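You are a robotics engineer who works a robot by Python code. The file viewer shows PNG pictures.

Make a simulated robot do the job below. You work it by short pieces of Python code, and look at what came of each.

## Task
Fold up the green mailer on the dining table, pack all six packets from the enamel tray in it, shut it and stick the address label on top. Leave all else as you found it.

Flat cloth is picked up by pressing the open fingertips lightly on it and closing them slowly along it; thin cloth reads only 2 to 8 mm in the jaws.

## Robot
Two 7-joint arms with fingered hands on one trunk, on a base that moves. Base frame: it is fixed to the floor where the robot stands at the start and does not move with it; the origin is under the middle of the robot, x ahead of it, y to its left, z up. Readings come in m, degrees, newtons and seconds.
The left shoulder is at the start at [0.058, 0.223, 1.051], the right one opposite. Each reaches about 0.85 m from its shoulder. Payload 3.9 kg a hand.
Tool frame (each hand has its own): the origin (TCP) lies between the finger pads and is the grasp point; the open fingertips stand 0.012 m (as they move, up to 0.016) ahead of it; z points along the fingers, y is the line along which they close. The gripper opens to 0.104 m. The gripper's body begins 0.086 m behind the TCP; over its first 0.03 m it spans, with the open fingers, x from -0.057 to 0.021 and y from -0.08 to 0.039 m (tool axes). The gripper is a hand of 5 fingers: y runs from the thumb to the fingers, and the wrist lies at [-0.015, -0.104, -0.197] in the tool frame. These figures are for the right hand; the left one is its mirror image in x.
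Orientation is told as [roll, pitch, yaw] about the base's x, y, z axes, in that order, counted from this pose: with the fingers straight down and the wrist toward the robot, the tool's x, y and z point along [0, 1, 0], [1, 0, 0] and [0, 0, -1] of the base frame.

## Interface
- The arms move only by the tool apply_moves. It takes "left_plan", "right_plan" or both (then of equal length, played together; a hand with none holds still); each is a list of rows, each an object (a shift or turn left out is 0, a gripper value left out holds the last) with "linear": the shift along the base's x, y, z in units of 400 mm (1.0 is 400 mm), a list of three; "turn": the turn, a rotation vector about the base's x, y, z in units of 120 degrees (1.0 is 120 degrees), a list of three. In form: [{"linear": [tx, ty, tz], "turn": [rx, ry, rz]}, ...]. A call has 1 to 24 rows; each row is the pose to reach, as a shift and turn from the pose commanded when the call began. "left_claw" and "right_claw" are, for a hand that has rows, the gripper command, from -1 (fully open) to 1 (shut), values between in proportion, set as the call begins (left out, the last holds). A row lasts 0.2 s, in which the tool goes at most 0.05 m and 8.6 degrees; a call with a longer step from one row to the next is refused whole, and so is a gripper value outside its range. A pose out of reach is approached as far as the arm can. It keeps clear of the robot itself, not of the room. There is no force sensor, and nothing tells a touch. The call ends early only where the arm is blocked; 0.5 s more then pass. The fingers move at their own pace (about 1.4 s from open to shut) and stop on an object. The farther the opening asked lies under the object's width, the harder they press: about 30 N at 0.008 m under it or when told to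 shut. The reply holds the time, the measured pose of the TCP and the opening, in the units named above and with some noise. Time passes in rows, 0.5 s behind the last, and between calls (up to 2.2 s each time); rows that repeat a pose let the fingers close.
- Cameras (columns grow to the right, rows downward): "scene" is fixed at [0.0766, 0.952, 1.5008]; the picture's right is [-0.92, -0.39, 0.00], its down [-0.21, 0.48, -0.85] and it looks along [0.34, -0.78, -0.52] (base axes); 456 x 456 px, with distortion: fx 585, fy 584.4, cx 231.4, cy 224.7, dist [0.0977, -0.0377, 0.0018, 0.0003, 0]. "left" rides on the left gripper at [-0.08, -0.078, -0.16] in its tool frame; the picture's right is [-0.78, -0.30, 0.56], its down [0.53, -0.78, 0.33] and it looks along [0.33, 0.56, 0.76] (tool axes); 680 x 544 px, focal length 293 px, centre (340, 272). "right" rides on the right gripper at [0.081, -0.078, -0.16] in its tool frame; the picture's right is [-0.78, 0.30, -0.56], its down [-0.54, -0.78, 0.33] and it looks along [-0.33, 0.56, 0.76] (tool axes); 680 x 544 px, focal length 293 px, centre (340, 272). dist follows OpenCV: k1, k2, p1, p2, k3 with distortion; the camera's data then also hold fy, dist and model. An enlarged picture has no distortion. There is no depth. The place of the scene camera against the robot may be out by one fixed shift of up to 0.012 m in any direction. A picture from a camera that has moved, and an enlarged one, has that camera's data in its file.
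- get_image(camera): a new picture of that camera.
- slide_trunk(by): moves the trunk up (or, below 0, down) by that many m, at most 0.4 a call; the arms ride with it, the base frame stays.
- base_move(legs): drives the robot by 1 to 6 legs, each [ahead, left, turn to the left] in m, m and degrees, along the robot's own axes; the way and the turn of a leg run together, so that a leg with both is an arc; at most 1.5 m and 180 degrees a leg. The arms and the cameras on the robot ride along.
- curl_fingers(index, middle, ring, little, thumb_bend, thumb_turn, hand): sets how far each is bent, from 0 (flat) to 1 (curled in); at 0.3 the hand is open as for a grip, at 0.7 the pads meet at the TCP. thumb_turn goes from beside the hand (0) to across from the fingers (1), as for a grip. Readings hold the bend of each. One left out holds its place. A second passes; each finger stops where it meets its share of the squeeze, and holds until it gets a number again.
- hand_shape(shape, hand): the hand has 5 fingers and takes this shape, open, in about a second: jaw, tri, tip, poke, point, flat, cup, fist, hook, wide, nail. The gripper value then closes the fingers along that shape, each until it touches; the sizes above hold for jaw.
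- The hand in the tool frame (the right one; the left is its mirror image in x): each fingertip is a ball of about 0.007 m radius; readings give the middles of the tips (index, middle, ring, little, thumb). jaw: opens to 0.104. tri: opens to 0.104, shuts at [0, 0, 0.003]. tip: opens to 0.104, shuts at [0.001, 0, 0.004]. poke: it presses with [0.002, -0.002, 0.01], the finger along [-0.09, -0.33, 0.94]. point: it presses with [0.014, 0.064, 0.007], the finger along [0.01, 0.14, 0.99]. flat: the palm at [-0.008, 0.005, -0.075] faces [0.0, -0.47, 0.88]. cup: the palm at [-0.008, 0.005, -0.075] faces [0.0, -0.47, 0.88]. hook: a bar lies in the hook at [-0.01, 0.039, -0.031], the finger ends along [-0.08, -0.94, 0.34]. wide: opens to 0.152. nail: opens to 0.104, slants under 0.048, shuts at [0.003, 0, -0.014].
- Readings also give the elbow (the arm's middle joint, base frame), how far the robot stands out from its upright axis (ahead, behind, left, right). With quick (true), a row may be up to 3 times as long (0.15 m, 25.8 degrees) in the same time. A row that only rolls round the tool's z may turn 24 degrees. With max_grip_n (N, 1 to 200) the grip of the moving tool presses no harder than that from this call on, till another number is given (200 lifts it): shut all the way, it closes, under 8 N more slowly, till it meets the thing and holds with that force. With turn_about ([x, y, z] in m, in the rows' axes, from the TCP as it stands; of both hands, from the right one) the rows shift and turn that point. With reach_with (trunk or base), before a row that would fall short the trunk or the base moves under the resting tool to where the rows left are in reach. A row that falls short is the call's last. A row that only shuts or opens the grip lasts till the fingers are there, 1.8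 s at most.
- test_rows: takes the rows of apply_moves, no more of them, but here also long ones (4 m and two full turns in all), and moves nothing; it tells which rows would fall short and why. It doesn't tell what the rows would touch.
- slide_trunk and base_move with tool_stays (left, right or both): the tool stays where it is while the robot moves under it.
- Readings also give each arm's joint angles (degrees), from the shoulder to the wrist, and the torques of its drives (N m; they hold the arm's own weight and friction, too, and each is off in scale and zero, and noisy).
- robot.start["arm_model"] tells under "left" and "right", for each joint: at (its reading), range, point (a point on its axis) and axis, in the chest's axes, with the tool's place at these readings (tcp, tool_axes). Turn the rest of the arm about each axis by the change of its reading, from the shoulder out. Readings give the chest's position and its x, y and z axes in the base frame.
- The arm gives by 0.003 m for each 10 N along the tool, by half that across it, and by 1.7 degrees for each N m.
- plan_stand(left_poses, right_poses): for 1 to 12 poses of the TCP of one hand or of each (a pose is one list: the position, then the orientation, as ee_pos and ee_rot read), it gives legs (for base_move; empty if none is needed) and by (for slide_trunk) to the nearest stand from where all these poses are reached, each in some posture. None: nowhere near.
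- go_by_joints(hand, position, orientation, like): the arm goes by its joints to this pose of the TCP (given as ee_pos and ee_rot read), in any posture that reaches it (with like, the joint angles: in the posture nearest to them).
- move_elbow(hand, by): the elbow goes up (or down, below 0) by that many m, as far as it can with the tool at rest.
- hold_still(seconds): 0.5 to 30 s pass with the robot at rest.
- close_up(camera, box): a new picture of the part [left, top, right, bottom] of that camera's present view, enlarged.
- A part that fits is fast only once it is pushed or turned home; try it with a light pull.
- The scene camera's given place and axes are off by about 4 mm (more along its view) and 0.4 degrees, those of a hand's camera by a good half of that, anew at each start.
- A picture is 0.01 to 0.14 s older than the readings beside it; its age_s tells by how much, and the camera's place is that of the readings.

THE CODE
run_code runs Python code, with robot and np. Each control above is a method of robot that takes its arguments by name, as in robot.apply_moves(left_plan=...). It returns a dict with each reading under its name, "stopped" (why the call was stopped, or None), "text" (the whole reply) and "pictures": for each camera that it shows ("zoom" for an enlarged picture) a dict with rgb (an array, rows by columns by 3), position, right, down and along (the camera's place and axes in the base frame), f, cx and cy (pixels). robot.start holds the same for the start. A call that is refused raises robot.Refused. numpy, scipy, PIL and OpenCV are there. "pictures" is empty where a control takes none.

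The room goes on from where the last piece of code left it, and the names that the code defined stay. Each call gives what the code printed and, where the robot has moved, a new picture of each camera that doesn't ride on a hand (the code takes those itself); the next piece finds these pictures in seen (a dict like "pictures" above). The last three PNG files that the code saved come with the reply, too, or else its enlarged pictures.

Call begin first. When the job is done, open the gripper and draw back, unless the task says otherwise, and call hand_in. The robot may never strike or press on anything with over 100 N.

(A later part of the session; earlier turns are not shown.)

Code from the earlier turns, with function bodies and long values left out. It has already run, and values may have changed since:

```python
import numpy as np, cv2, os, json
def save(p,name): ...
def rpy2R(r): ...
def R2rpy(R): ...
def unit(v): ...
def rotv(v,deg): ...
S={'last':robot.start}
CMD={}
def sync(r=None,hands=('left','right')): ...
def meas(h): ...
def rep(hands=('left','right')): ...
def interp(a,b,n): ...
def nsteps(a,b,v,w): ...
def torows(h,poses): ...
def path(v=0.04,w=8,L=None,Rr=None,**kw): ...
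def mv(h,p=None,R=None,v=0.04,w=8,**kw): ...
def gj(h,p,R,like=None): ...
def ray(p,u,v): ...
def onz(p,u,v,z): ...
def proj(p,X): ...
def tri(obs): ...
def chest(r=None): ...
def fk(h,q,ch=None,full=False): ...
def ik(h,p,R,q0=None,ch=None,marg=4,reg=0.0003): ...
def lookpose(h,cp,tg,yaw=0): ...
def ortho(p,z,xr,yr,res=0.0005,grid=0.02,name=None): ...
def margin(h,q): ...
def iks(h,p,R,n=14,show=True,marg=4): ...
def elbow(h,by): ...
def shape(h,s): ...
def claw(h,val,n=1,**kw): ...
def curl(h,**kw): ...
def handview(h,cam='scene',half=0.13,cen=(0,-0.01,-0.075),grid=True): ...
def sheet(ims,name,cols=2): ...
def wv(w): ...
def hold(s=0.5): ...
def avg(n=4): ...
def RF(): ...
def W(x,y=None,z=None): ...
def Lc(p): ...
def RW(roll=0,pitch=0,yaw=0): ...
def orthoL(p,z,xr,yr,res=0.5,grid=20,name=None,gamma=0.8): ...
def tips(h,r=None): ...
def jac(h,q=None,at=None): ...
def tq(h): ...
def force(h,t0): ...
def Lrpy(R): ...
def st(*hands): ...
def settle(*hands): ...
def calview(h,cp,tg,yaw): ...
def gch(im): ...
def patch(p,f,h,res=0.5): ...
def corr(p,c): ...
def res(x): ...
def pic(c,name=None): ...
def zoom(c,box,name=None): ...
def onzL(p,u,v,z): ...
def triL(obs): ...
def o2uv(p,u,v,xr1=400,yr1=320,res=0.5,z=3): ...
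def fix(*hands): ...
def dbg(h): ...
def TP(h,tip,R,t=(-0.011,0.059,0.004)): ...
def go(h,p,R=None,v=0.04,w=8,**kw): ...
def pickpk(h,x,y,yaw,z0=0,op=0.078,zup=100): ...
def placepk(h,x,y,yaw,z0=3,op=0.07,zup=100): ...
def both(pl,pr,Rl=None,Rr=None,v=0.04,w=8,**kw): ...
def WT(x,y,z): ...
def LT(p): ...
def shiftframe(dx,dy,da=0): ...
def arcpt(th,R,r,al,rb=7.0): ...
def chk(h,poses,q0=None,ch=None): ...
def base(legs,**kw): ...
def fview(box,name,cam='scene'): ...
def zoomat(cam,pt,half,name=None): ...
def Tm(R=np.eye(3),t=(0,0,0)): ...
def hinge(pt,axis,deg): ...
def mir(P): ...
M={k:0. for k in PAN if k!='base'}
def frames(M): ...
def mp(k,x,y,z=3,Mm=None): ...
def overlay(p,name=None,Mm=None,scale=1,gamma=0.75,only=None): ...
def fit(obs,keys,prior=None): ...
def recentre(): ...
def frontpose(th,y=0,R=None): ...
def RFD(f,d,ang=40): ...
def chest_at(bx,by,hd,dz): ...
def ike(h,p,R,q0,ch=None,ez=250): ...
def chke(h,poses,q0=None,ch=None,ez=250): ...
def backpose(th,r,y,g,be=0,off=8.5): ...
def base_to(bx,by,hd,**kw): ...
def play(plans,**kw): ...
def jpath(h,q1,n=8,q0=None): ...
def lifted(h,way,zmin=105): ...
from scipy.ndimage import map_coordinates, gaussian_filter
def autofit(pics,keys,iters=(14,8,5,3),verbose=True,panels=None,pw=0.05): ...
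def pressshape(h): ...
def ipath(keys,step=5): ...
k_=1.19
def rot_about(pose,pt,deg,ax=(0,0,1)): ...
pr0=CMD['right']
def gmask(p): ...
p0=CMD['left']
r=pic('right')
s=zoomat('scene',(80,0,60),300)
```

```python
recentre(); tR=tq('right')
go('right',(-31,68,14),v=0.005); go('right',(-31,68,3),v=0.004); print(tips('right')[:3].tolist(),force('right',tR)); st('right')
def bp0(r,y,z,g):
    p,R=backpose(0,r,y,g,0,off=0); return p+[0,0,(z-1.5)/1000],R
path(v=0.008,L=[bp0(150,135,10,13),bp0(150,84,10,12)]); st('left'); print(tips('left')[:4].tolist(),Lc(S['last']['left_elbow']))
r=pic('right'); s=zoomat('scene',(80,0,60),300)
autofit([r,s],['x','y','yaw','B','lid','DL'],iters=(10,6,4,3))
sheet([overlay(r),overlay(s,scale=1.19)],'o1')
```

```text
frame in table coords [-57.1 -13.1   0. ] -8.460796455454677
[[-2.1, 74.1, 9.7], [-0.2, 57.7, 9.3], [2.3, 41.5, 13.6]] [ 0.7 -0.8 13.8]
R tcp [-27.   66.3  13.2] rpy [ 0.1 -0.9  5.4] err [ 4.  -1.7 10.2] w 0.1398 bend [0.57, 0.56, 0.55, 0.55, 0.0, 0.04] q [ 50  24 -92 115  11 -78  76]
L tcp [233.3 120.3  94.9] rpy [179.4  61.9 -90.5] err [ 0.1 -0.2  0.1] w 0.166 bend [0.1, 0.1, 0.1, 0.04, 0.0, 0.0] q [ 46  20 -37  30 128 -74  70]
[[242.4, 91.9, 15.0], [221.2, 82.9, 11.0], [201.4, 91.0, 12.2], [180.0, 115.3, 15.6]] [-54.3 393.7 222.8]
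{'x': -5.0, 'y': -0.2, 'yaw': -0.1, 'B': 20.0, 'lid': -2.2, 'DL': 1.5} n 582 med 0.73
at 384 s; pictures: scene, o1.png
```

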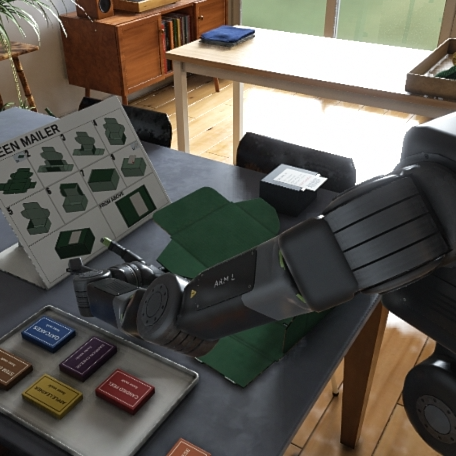

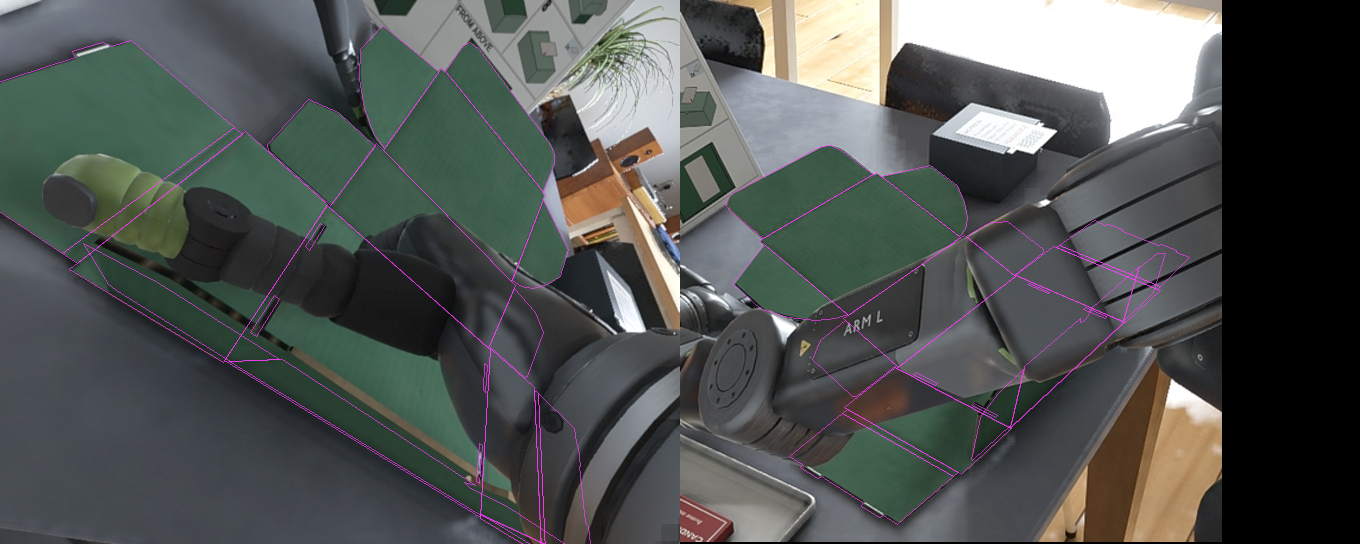

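```python
recentre()
keys=[(17,138,84,6,0),(30,138,84,-3,0),(50,138,84,-10,4),(76,138,84,-18,15)]
chk('left',[backpose(*k) for k in keys])
path(v=0.012,w=4,L=[backpose(*keys[0])]+[backpose(*k) for k in ipath(keys)]); st(); print(tips('left')[:4].tolist(),Lc(S['last']['left_elbow']))
M.update(B=72,lid=2)
def look(keys,iters=(18,10,5,3),cams=('right','scene'),cen=(60,0,80),half=300,name='o1'):
    pics=[zoomat('scene',cen,half) if c=='scene' else pic(c) for c in cams]
    if keys: autofit(pics,keys,iters=iters)
    sheet([overlay(p,scale=544/p['rgb'].shape[0]) for p in pics],name); return pics
r,s=look(['x','y','yaw','B','lid'])
```

```text
frame in table coords [-62.  -12.5   0. ] -8.512473510713786
   [193.6 129.2 113.9] [ 35.  24. -32.  48. 130. -71.  56.] 34 0.0 elbow [-87.6 429.9 190.2]
   [169.3 141.3 131.4] [ 35.  22. -28.  44. 133. -80.  40.] 31 0.0 elbow [-88.7 420.3 186.5]
   [127.6 148.7 155.5] [ 35.  24. -27.  50. 131. -87.  26.] 28 0.0 elbow [-88.6 430.5 189.5]
   [ 67.4 152.6 175.8] [ 34.  31. -30.  69. 121. -88.  18.] 27 0.0 elbow [-91.4 467.  201.7]
L tcp [ 67.3 154.2 175.1] rpy [-94.4  19.9 -60.3] err [-0.1  1.6 -0.7] w 0.1652 bend [0.11, 0.1, 0.1, 0.04, 0.0, 0.0] q [ 35  32 -32  70 123 -87  18]
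R tcp [-22.8  69.5  13.1] rpy [ 0.2 -1.1  5.5] err [ 3.3  1.4 10.1] w 0.1406 bend [0.57, 0.55, 0.55, 0.55, 0.0, 0.04] q [ 50  24 -92 115  11 -78  76]
[[119.1, 89.4, 155.2], [115.5, 84.8, 132.1], [112.3, 97.8, 116.2], [116.9, 125.6, 98.4]] [-87.4 468.5 206.8]
{'x': 7.8, 'y': 0.2, 'yaw': 0.4, 'B': 86.2, 'lid': -11.4} n 277 med 1.09
at 391 s; pictures: scene, o1.png
```

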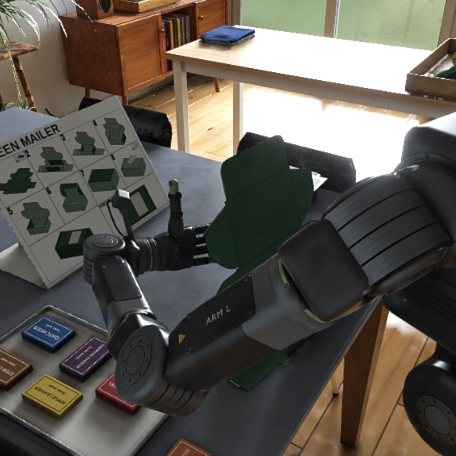

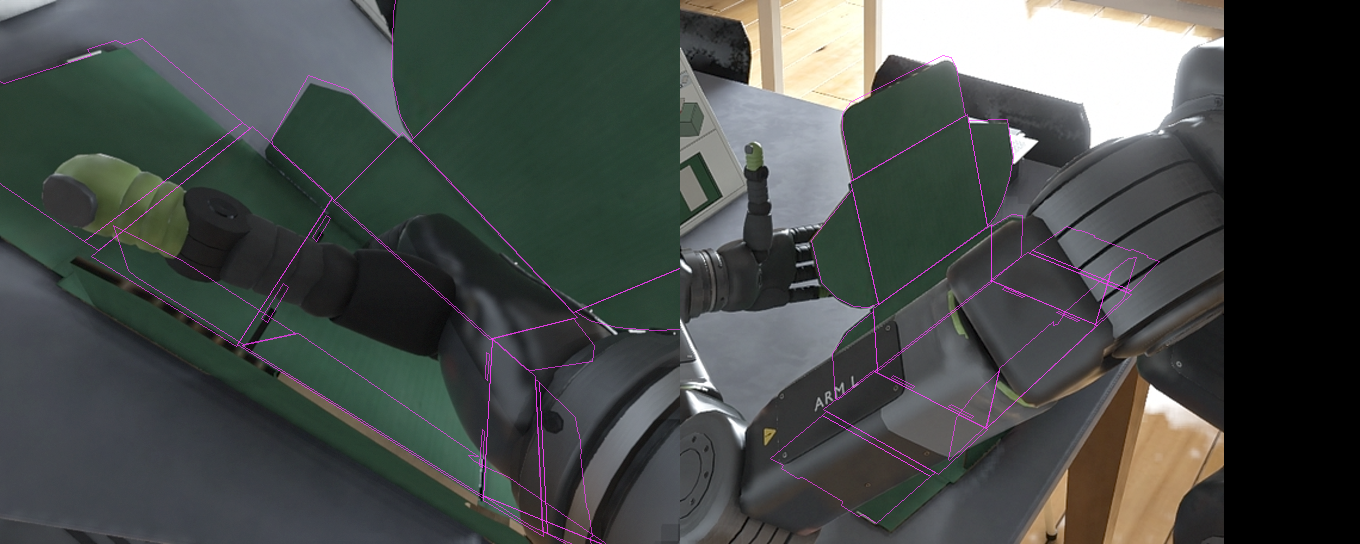

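```python
M.update(x=0,y=0,yaw=0,B=76,lid=0,F=88)
fit([(r,'base',(37.5,107),(314,231)),(r,'base',(-37.5,107),(263,324)),(r,'eBL',(135,177),(309,84)),(r,'eBL',(76,177),(267,148)),(r,'B',(153,103),(412,140)),(r,'eFL',(-136,177.5),(77,257)),(r,'IL',(66,280),(106,48)),(s,'lid',(292,99),(169/k_,184/k_)),(s,'DL',(260,174),(138/k_,225/k_)),(s,'DR',(260,-174),(327/k_,120/k_))],['x','y','yaw','B','lid','F','DL'])
path(v=0.015,w=5,L=[backpose(*k) for k in ipath([(76,138,84,-18,15),(50,138,84,-10,4),(32,138,84,-5,0)])])
M.update(B=45)
r,s=look(['B'],iters=(18,10,5,3))
```

```text
{'x': -6.7, 'y': 0.0, 'yaw': 1.2, 'B': 73.8, 'lid': 0.6, 'F': 85.1, 'DL': 10.3} res [-1.1  9.7  0.4 -0.6 -4.7 -4.5 -7.2  2.8 -6.   0.7  0.9  1.1 14.4 -3.5  0.2 -0.8 -0.1 15.5 -4.9  0.6]
{'B': 33.3} n 182 med 1.31
at 395 s; pictures: scene, o1.png
```

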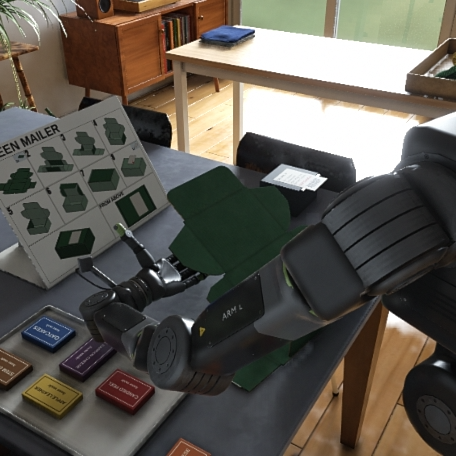

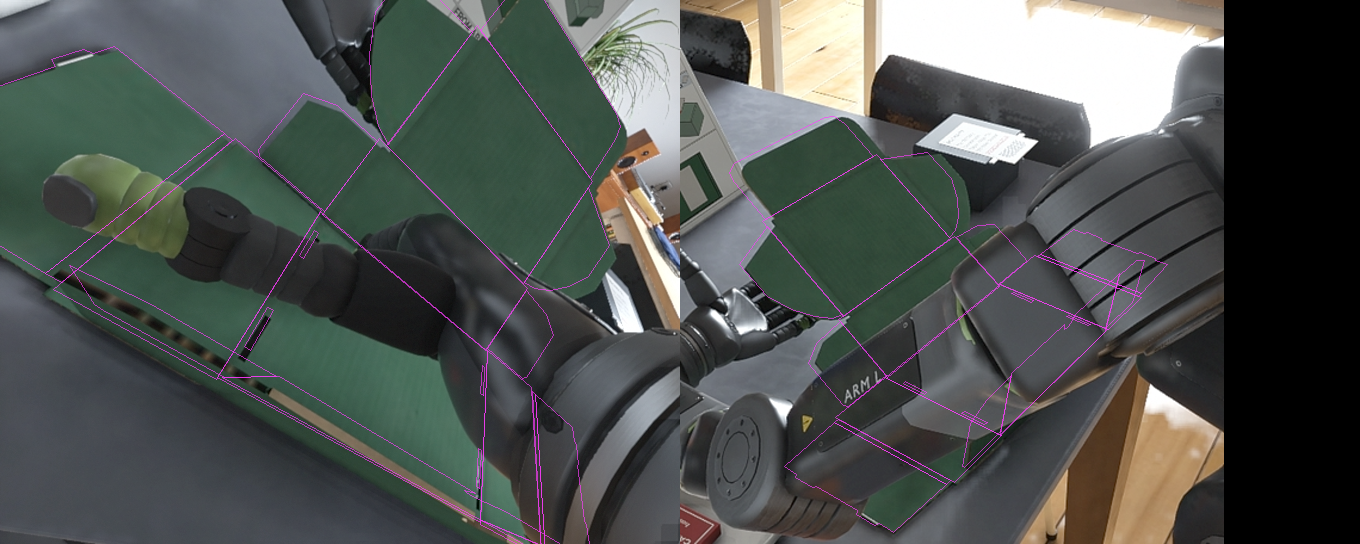

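```python
M.update(x=-5,y=-5,yaw=0,B=35,lid=0,F=88,DL=3)
fit([(r,'base',(37.5,107),(309,248)),(r,'base',(-37.5,107),(253,341)),(r,'eBL',(135,177),(308,99)),(r,'eBL',(76,177),(261,157)),(r,'B',(153,103),(391,149)),(r,'eFL',(-136,177.5),(60,273)),(r,'IL',(66,280),(110,53)),(s,'lid',(292,99),(96/k_,219/k_)),(s,'DL',(260,174),(66/k_,270/k_)),(s,'DR',(260,-174),(261/k_,154/k_))],['x','y','yaw','B','lid','F','DL','z','pitch','roll'])
autofit([r,s],['x','y','yaw','B','lid','DL','z','pitch','roll'],iters=(5,3))
sheet([overlay(r),overlay(s,scale=1.19)],'o1'); print(tips('right').tolist()); print(tips('left').tolist())
```

```text
{'x': -17.6, 'y': -1.9, 'yaw': -0.0, 'B': 36.0, 'lid': -5.2, 'F': 89.4, 'DL': -0.2, 'z': 1.4, 'pitch': -0.7, 'roll': -0.1} res [-0.6  5.   0.8 -0.2 -1.  -1.4 -4.   1.7  0.3  1.5 -0.1 -0.1  3.1 -2.5 -1.8 -0.5 -2.  -1.2 -1.1 -1.8]
{'x': -16.2, 'y': -1.0, 'yaw': -0.4, 'B': 35.1, 'lid': -1.5, 'DL': 0.7, 'z': 0.9, 'pitch': 0.5, 'roll': 0.1} n 504 med 0.8
[[5.6, 77.0, 11.4], [11.1, 61.4, 11.1], [9.1, 43.4, 15.8], [11.0, 23.6, 28.7], [-79.5, 170.4, 103.6]]
[[211.3, 92.2, 79.1], [194.4, 83.3, 66.3], [177.6, 91.7, 57.2], [160.2, 115.7, 42.2], [272.8, 240.0, 163.7]]
at 395 s; pictures: o1.png
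```

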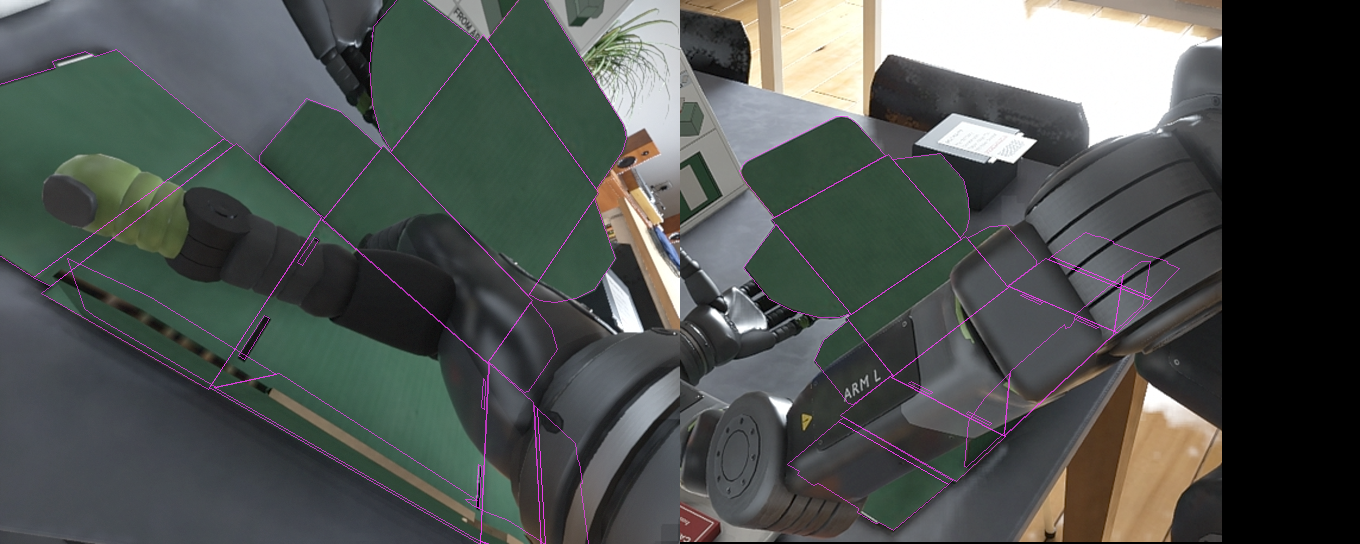

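```python
mv('left',*backpose(24,138,84,-2,0),v=0.01)
a=zoom('right',[150,200,400,400]); sa=zoom('scene',[150,300,250,400]); t1=tips('right')[:3].tolist()
hold(5)
b=zoom('right',[150,200,400,400]); sb=zoom('scene',[150,300,250,400]); print(t1,tips('right')[:3].tolist(),force('right',tR))
sheet([a['rgb'],b['rgb'],sa['rgb'],sb['rgb']],'o1')
```

```text
[[5.7, 77.0, 11.4], [9.3, 61.9, 10.8], [9.2, 43.4, 15.8]] [[5.7, 77.0, 11.4], [9.3, 61.9, 10.8], [9.2, 43.4, 15.8]] [ 6.5  1.8 13.2]
at 401 s; pictures: scene, o1.png
```

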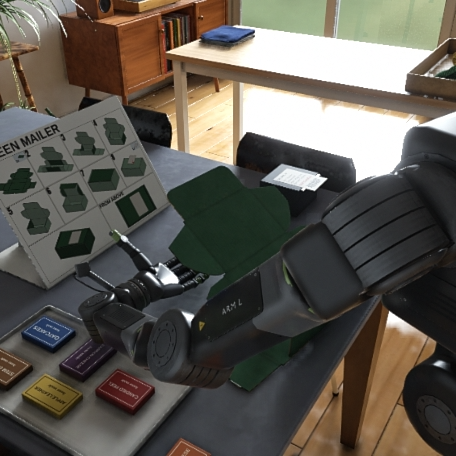

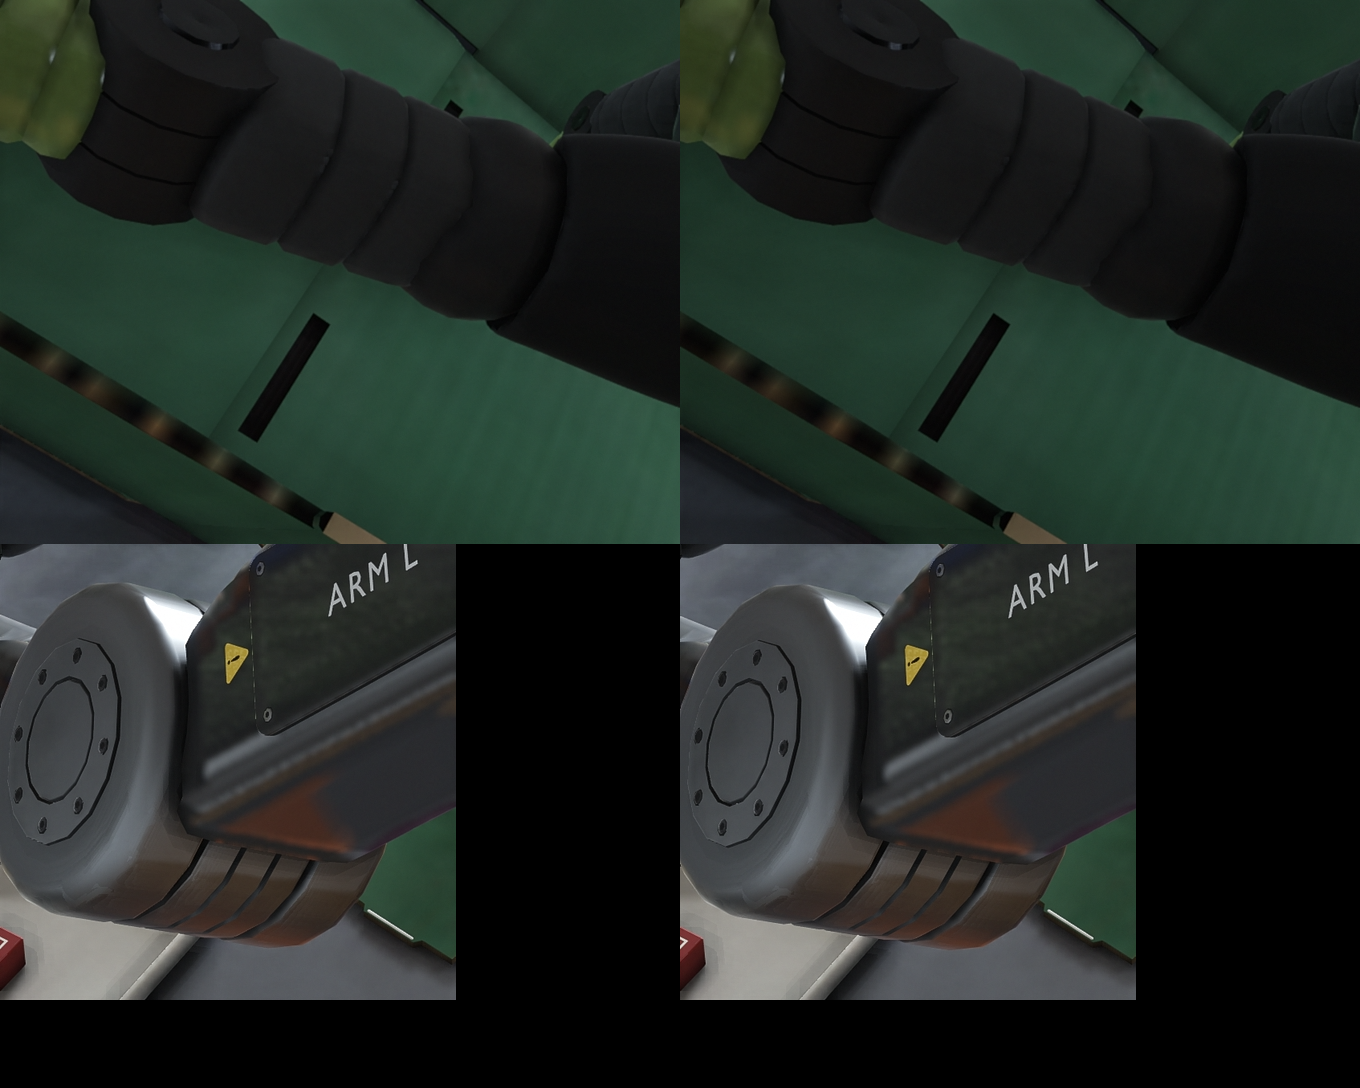

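```python
recentre()
p,R=CMD['right']; mv('right',p+[0,0,0.03],v=0.008)
curl('right',index=0.48,middle=0.48,ring=0.46,little=0.45); hold(0.5); print(S['last']['right_fingertips'])
HT=(-0.003,0.036,0.004)
def holdpose(z,x=-6,y=62,pitch=-14,yaw=3):
    R=RW(0,pitch,yaw); return TP('right',(x,y,z),R,HT),R
mv('right',*holdpose(26),v=0.01); tR=tq('right'); print(tips('right').tolist())
for z in [11,7,3]:
    mv('right',*holdpose(z),v=0.004); print(z,tips('right')[:3].tolist(),force('right',tR),S['last']['right_bend'])
r,s=look(['x','y','yaw','B','lid'],iters=(10,6,4,3))
```

```text
frame in table coords [-78.1 -11.1   0. ] -8.946523339783411
[[0.007, 0.0367, 0.0041], [-0.0105, 0.0363, 0.0037], [-0.0282, 0.0386, -0.0006], [-0.0481, 0.0407, -0.0118], [0.1071, -0.0467, -0.0902]]
[[-3.1, 70.9, 28.2], [-2.7, 53.4, 28.5], [-0.5, 35.8, 33.2], [-0.1, 15.8, 44.6], [-111.9, 165.2, 99.9]]
11 [[-3.3, 71.7, 13.3], [-2.8, 54.2, 13.6], [-0.7, 36.5, 18.3]] [ 0.4  0.6 -0.3] [0.48, 0.48, 0.46, 0.45, 0.0, 0.04]
7 [[-4.4, 70.4, 8.7], [-4.0, 52.9, 9.0], [-1.8, 35.2, 13.7]] [ 0.1  0.2 -0. ] [0.48, 0.48, 0.46, 0.45, 0.0, 0.04]
3 [[-4.2, 71.9, 10.6], [-4.9, 52.7, 9.6], [-1.7, 36.8, 15.7]] [-0.6  0.1  7.8] [0.48, 0.49, 0.46, 0.45, 0.0, 0.04]
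{'x': 0.7, 'y': 0.5, 'yaw': -0.1, 'B': 36.0, 'lid': -3.1} n 484 med 0.91
at 407 s; pictures: scene, o1.png
```

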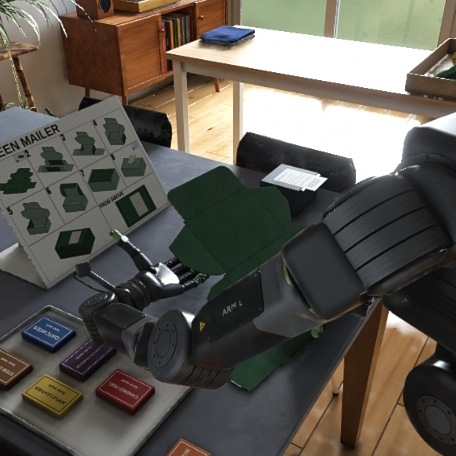

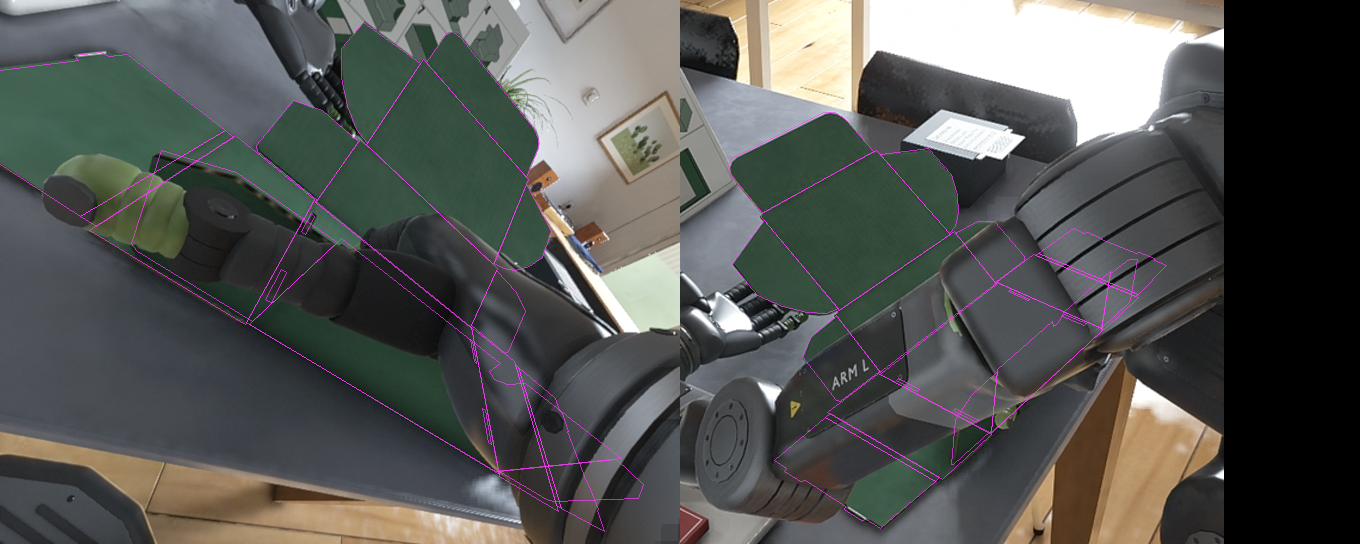

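```python
mv('right',*holdpose(-1),v=0.004); print(tips('right')[:3].tolist(),force('right',tR))
path(v=0.008,w=3,L=[backpose(27,112,74,-3,2)]); print(tips('left')[:4].tolist())
keys=[(27,112,74,-3,2),(50,112,74,-10,8),(76,112,74,-18,18),(102,112,74,-27,25)]
path(v=0.012,w=4,L=[backpose(*k) for k in ipath(keys)]); st(); print(tips('left')[:4].tolist(),Lc(S['last']['left_elbow']),force('right',tR))
M.update(B=96,lid=5)
r,s=look(['x','y','yaw','B','lid'],iters=(14,8,5,3))
```

```text
[[-4.0, 70.9, 9.4], [-0.8, 54.4, 11.3], [-1.6, 35.7, 14.4]] [-1.3 -1.1 10.2]
[[197.9, 83.3, 55.0], [179.8, 75.1, 43.2], [162.5, 84.1, 36.0], [144.1, 108.9, 23.8]]
L tcp [  7.9 145.5 148.7] rpy [-68.5  17.3 -61. ] err [2.  2.1 1.1] w 0.1666 bend [0.07, 0.08, 0.1, 0.04, 0.0, 0.0] q [ 31  38 -36  93 107 -80  16]
R tcp [-39.6  61.6   4.3] rpy [ -0.2 -15.1   3. ] err [ 2.4 -1.5 10.1] w 0.145 bend [0.48, 0.46, 0.46, 0.45, 0.0, 0.04] q [  42   28 -100  120  -17  -81   88]
[[59.5, 73.1, 136.9], [63.3, 76.3, 111.1], [66.3, 91.0, 99.7], [80.0, 118.8, 91.7]] [-98.4 504.9 212. ] [ 2.8  0.8 10.8]
{'x': -0.1, 'y': -0.0, 'yaw': -0.2, 'B': 95.1, 'lid': 8.1} n 321 med 0.83
at 417 s; pictures: scene, o1.png
```

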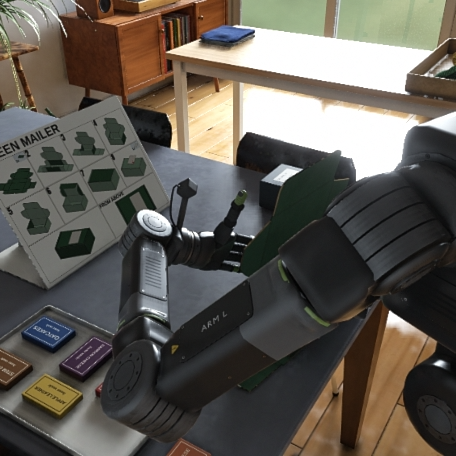

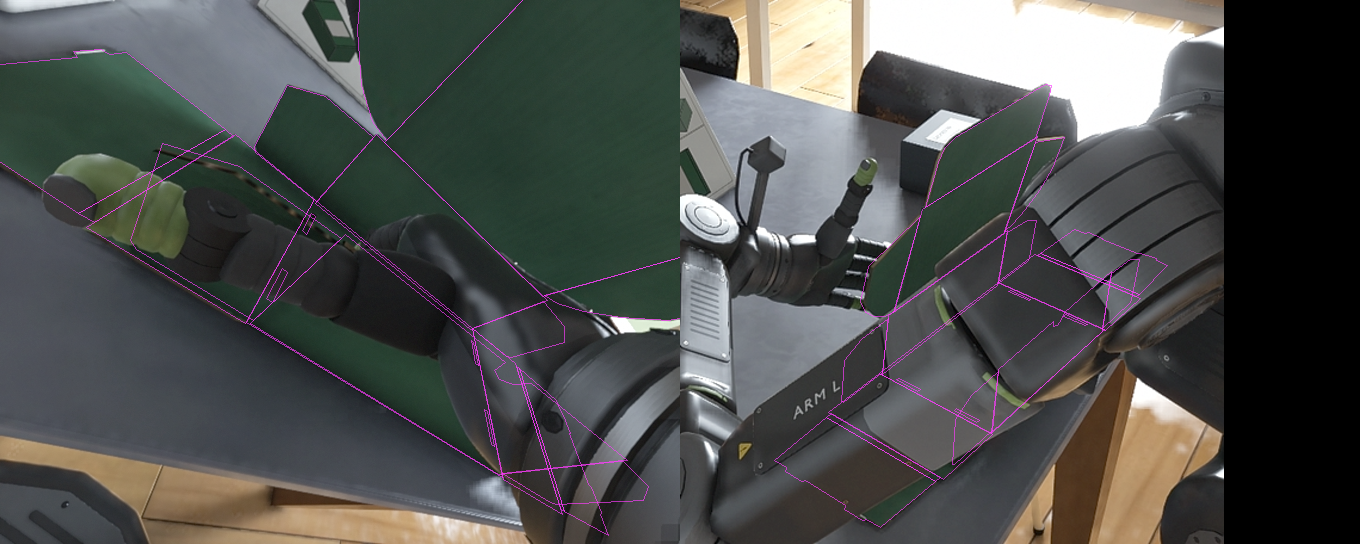

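```python
path(v=0.015,w=5,L=[backpose(*k) for k in ipath([(102,112,74,-27,25),(76,112,74,-20,20),(47,112,74,-12,14)])])
path(v=0.012,w=4,L=[backpose(46,66,72,-14,18)]); print(tips('left')[:4].tolist())
keys=[(46,66,72,-14,18),(76,66,72,-20,24),(102,66,72,-28,26),(128,66,72,-38,25)]
path(v=0.009,w=4,L=[backpose(*k) for k in ipath(keys)]); st(); print(tips('left')[:4].tolist(),Lc(S['last']['left_elbow']),force('right',tR))
M.update(B=120,lid=0)
r,s=look(['x','y','yaw','B','lid'],iters=(14,8,5,3))
```

```text
[[141.9, 73.3, 59.6], [124.2, 71.1, 45.0], [114.3, 85.4, 31.8], [110.4, 113.6, 16.0]]
L tcp [ -9.6 148.2  80.2] rpy [-46.4  11.1 -64.2] err [2.4 0.8 0.3] w 0.1672 bend [0.05, 0.1, 0.1, 0.04, 0.0, 0.0] q [ 29  40 -42 100  92 -74   3]
R tcp [-39.5  61.6   4.3] rpy [ -0.2 -15.1   3. ] err [ 2.5 -1.6 10.1] w 0.145 bend [0.48, 0.46, 0.46, 0.45, 0.0, 0.04] q [  42   28 -100  120  -17  -81   88]
[[34.8, 67.8, 82.2], [40.0, 72.3, 60.1], [53.9, 87.9, 50.4], [74.5, 113.1, 51.0]] [-105.2  512.1  208.5] [ 3.   1.1 10.4]
{'x': -0.2, 'y': -0.3, 'yaw': -0.2, 'B': 122.2, 'lid': 5.5} n 193 med 0.77
at 430 s; pictures: scene, o1.png
```

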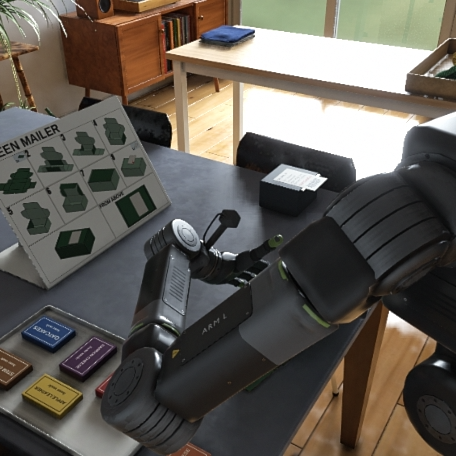

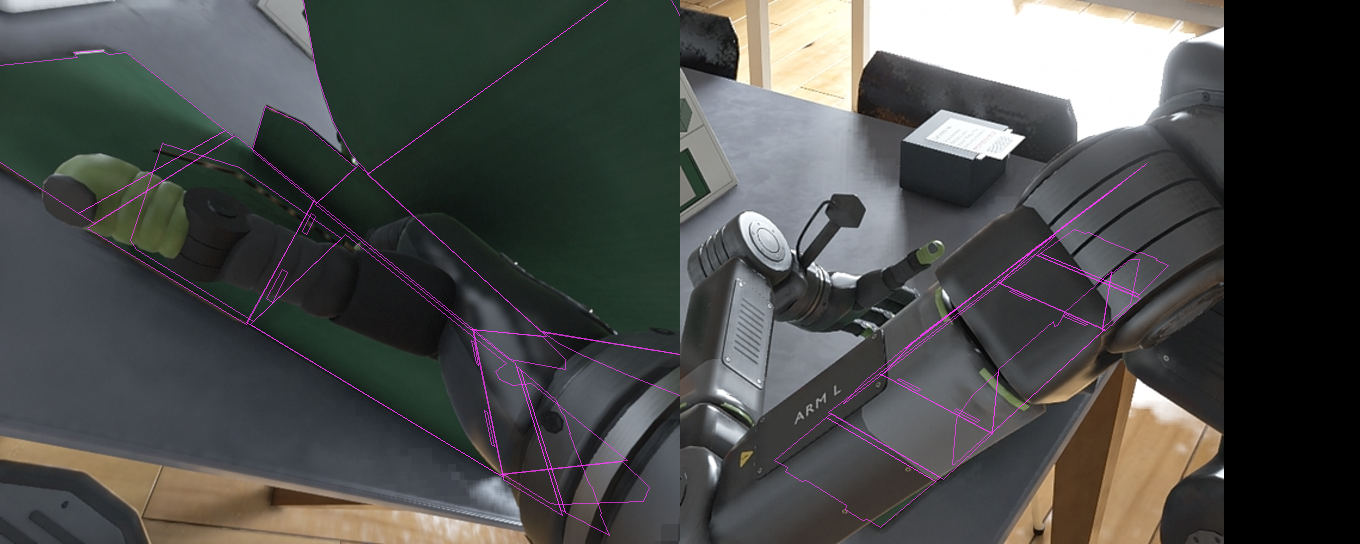

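```python
path(v=0.006,w=3,L=[backpose(*k) for k in ipath([(128,66,72,-38,25),(139,64,72,-44,25)],4)]); st(); print(force('right',tR))
M.update(B=131,lid=0)
r,s=look(['B','lid'],iters=(14,8,5,3),name='o2')
path(v=0.012,w=4,L=[backpose(*k) for k in ipath([(139,64,72,-44,25),(102,66,72,-28,26),(68,66,72,-20,24)])])
M.update(B=86,lid=0)
r,s=look(['x','y','yaw','B','lid'],iters=(14,8,5,3))
```

```text
L tcp [-15.3 149.8  70.8] rpy [-37.4  11.1 -66.4] err [3.2 0.3 2. ] w 0.1662 bend [0.1, 0.08, 0.1, 0.04, 0.0, 0.0] q [ 31  41 -46 105  84 -72   3]
R tcp [-39.8  61.7   4.3] rpy [ -0.3 -15.1   3. ] err [ 2.2 -1.4 10.1] w 0.145 bend [0.48, 0.46, 0.46, 0.45, 0.0, 0.04] q [  42   28 -100  120  -17  -81   88]
[ 2.9  0.6 10.5]
{'B': 130.3, 'lid': 4.5} n 201 med 0.74
{'x': 1.4, 'y': -0.7, 'yaw': 0.3, 'B': 95.8, 'lid': 0.1} n 342 med 0.58
at 439 s; pictures: scene, o2.png, o1.png
```

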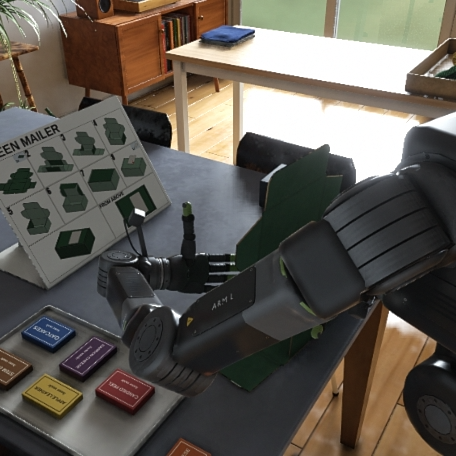

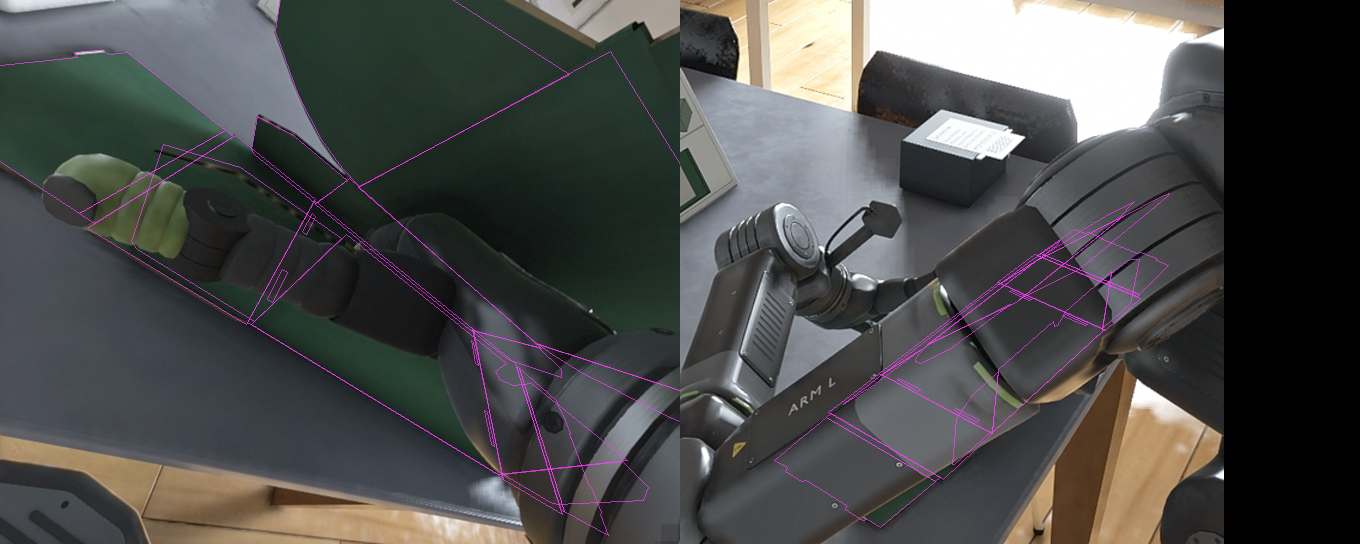

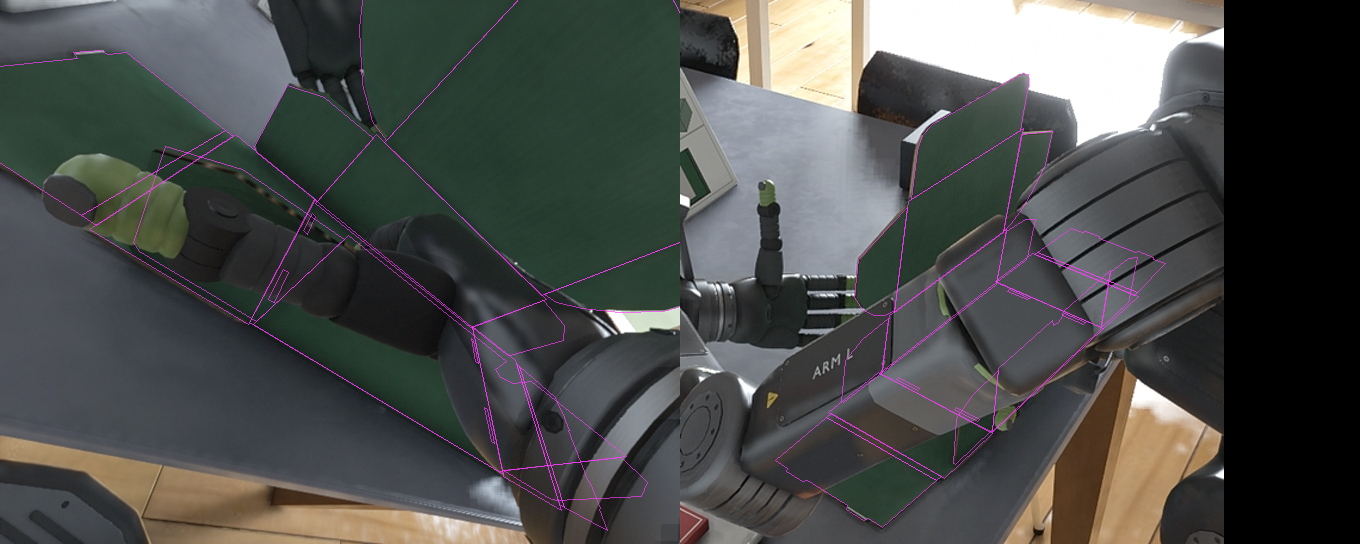

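```python
way=[backpose(75,120,205,-10,20),backpose(108,150,205,12,20,off=-8.5),backpose(104,150,82,12,20,off=-8.5)]
chk('left',way+[backpose(55,150,82,12,20,off=-8.5)])
path(v=0.02,w=5,L=way); st('left'); print(tips('left')[:4].tolist())
def pushback(th):
    path(v=0.012,w=3,L=[backpose(t,150,82,12,20,off=-8.5) for t in np.linspace(98,th,6)])
    M.update(B=th+4,lid=-8); look(['B','lid'],iters=(14,8,5,3),name='o2')
    path(v=0.015,w=3,L=[backpose(t,150,82,12,20,off=-8.5) for t in np.linspace(th,102,5)])
    M.update(B=90,lid=0); return look(['B','lid'],iters=(14,8,5,3))
r,s=pushback(72)
```

```text
[ 57.1 262.9 163.9] [ 23.  48. -24.  80. 126. -86.  17.] 29 0.0 elbow [-132.7  559.2  226.9]
   [-70.2 235.5 137.2] [-36.  53.   3. 126. 119. -34. -16.] 18 0.0 elbow [-321.8  632.4  264.1]
   [-60.3 112.5 146.8] [-10.  39. -21. 129.  74. -36.  28.] 15 0.0 elbow [-270.8  556.5  175.1]
   [ 94.9 112.5 196.7] [ 26.  34. -23.  95.  99. -67.  61.] 48 0.0 elbow [-116.3  491.9  186.9]
L tcp [-57.4 112.9 147.6] rpy [-66.   -3.5 -26. ] err [2.9 0.3 0.8] w 0.1662 bend [0.09, 0.1, 0.1, 0.04, 0.0, 0.0] q [ -6  46 -27 129  74 -28  32]
[[21.1, 83.4, 167.1], [30.7, 82.9, 147.0], [32.0, 96.7, 129.9], [32.3, 126.7, 117.2]]
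{'B': 71.8, 'lid': 0.2} n 340 med 0.64
{'B': 80.1, 'lid': -1.2} n 311 med 0.62
at 451 s; pictures: scene, o2.png, o1.png
```

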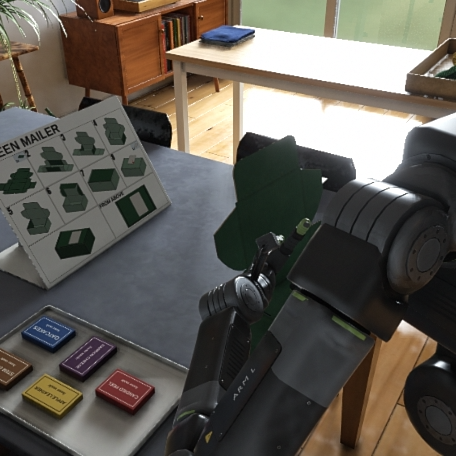

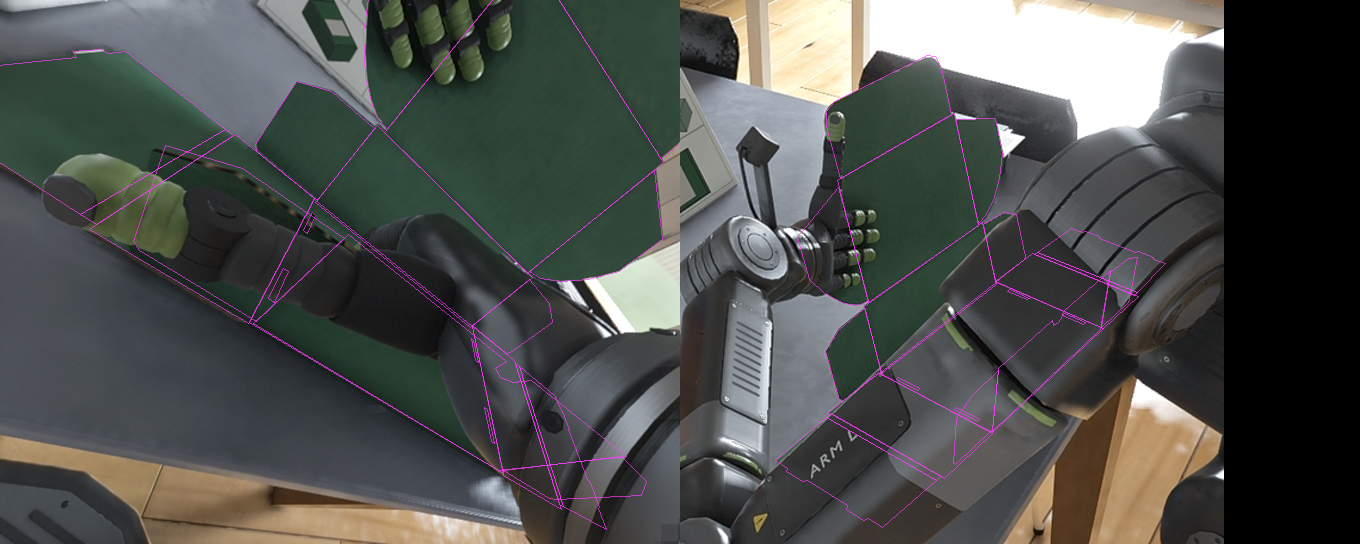

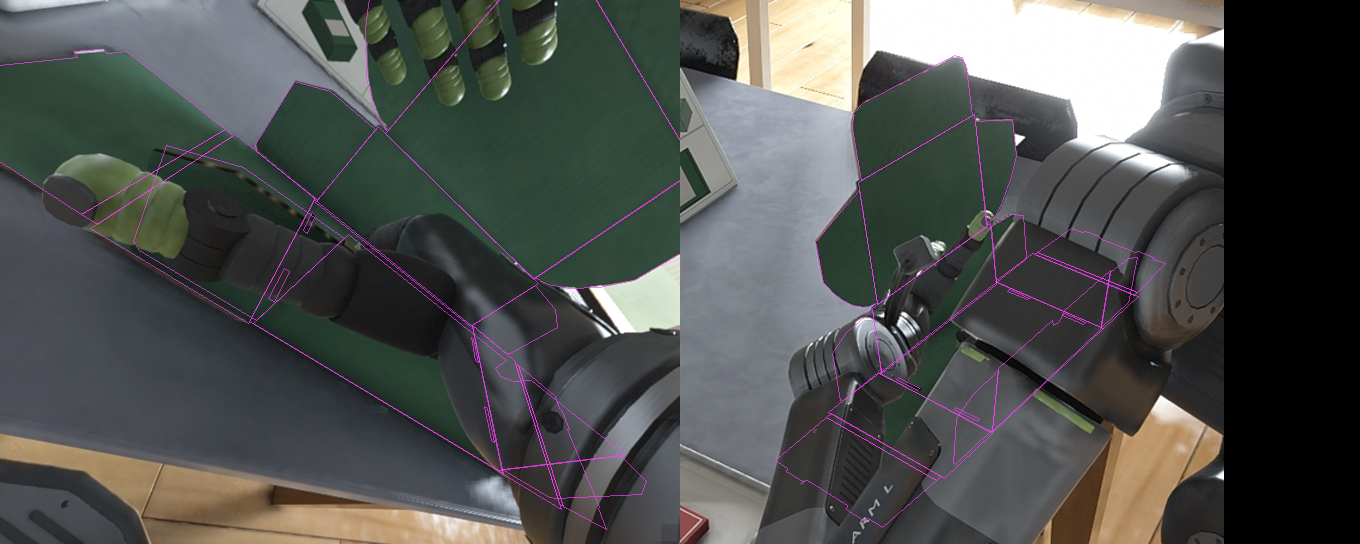

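```python
way=[backpose(102,150,205,12,20,off=-8.5),backpose(66,120,205,-12,20),backpose(66,66,150,-18,24),backpose(66,66,72,-20,24)]
path(v=0.025,w=6,L=way)
def pushB(th):
    g=np.interp(th,[102,128,139],[-28,-38,-44])
    path(v=0.01,w=4,L=[backpose(*k) for k in ipath([(66,66,72,-20,24),(102,66,72,-28,26),(th,66,72,g,25)])])
    M.update(B=th-6,lid=3); look(['B','lid'],iters=(14,8,5,3),name='o2')
    path(v=0.014,w=4,L=[backpose(*k) for k in ipath([(th,66,72,g,25),(102,66,72,-28,26),(66,66,72,-20,24)])])
    M.update(B=86,lid=0); return look(['x','y','yaw','B','lid'],iters=(14,8,5,3))
r,s=pushB(122)
```

```text
{'B': 119.2, 'lid': 6.1} n 181 med 0.49
{'x': 1.4, 'y': -0.8, 'yaw': 0.3, 'B': 94.6, 'lid': -0.6} n 352 med 0.57
at 466 s; pictures: scene, o2.png, o1.png
```

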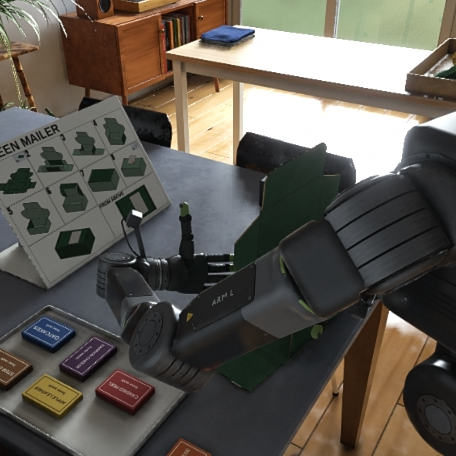

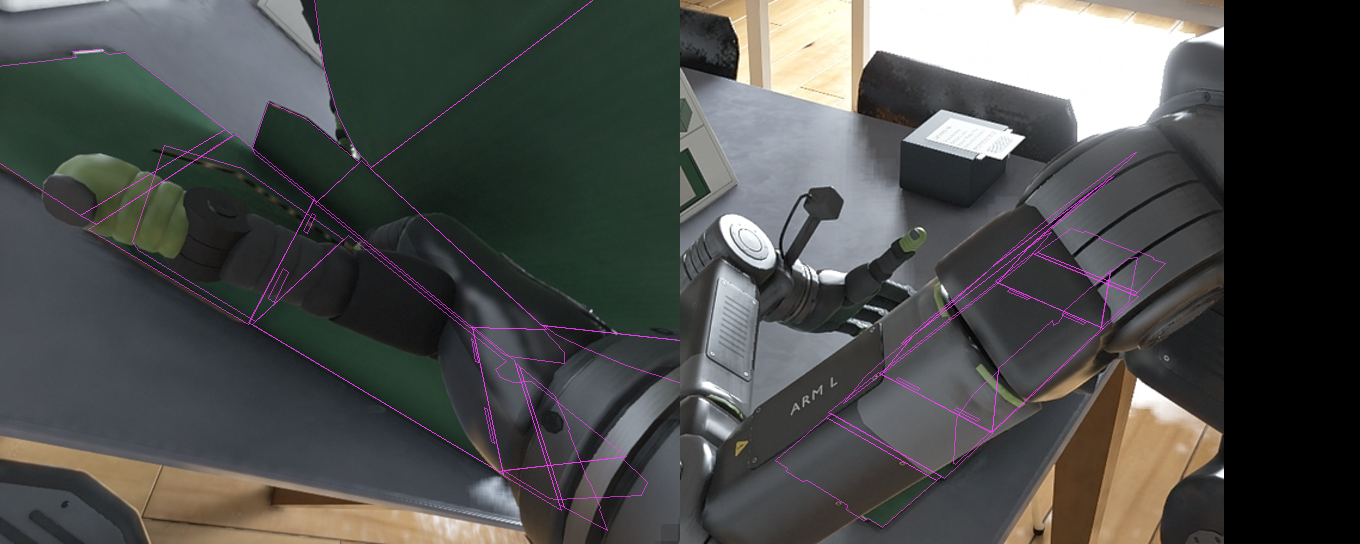

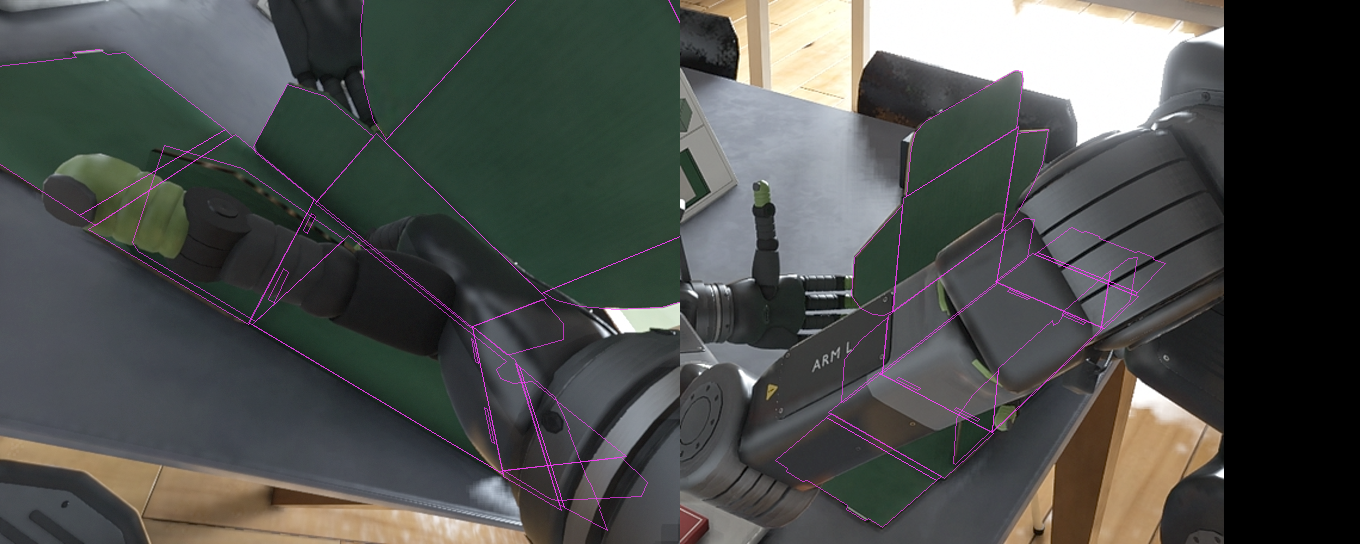

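```python
way=[backpose(72,120,205,-10,20),backpose(106,150,205,12,20,off=-8.5),backpose(102,150,82,12,20,off=-8.5)]
path(v=0.025,w=6,L=way)
path(v=0.006,w=2,L=[backpose(t,150,82,12,20,off=-8.5) for t in (96,91,86.5)])
path(v=0.02,w=5,L=[backpose(100,150,82,12,20,off=-8.5),backpose(100,150,215,12,20,off=-8.5)])
M.update(B=87,lid=0); r,s=look(['x','y','yaw','B','lid'],iters=(10,8,5,3))
```

```text
{'x': 1.1, 'y': -1.2, 'yaw': 0.3, 'B': 86.1, 'lid': -0.0} n 358 med 0.67
at 476 s; pictures: scene, o1.png
```

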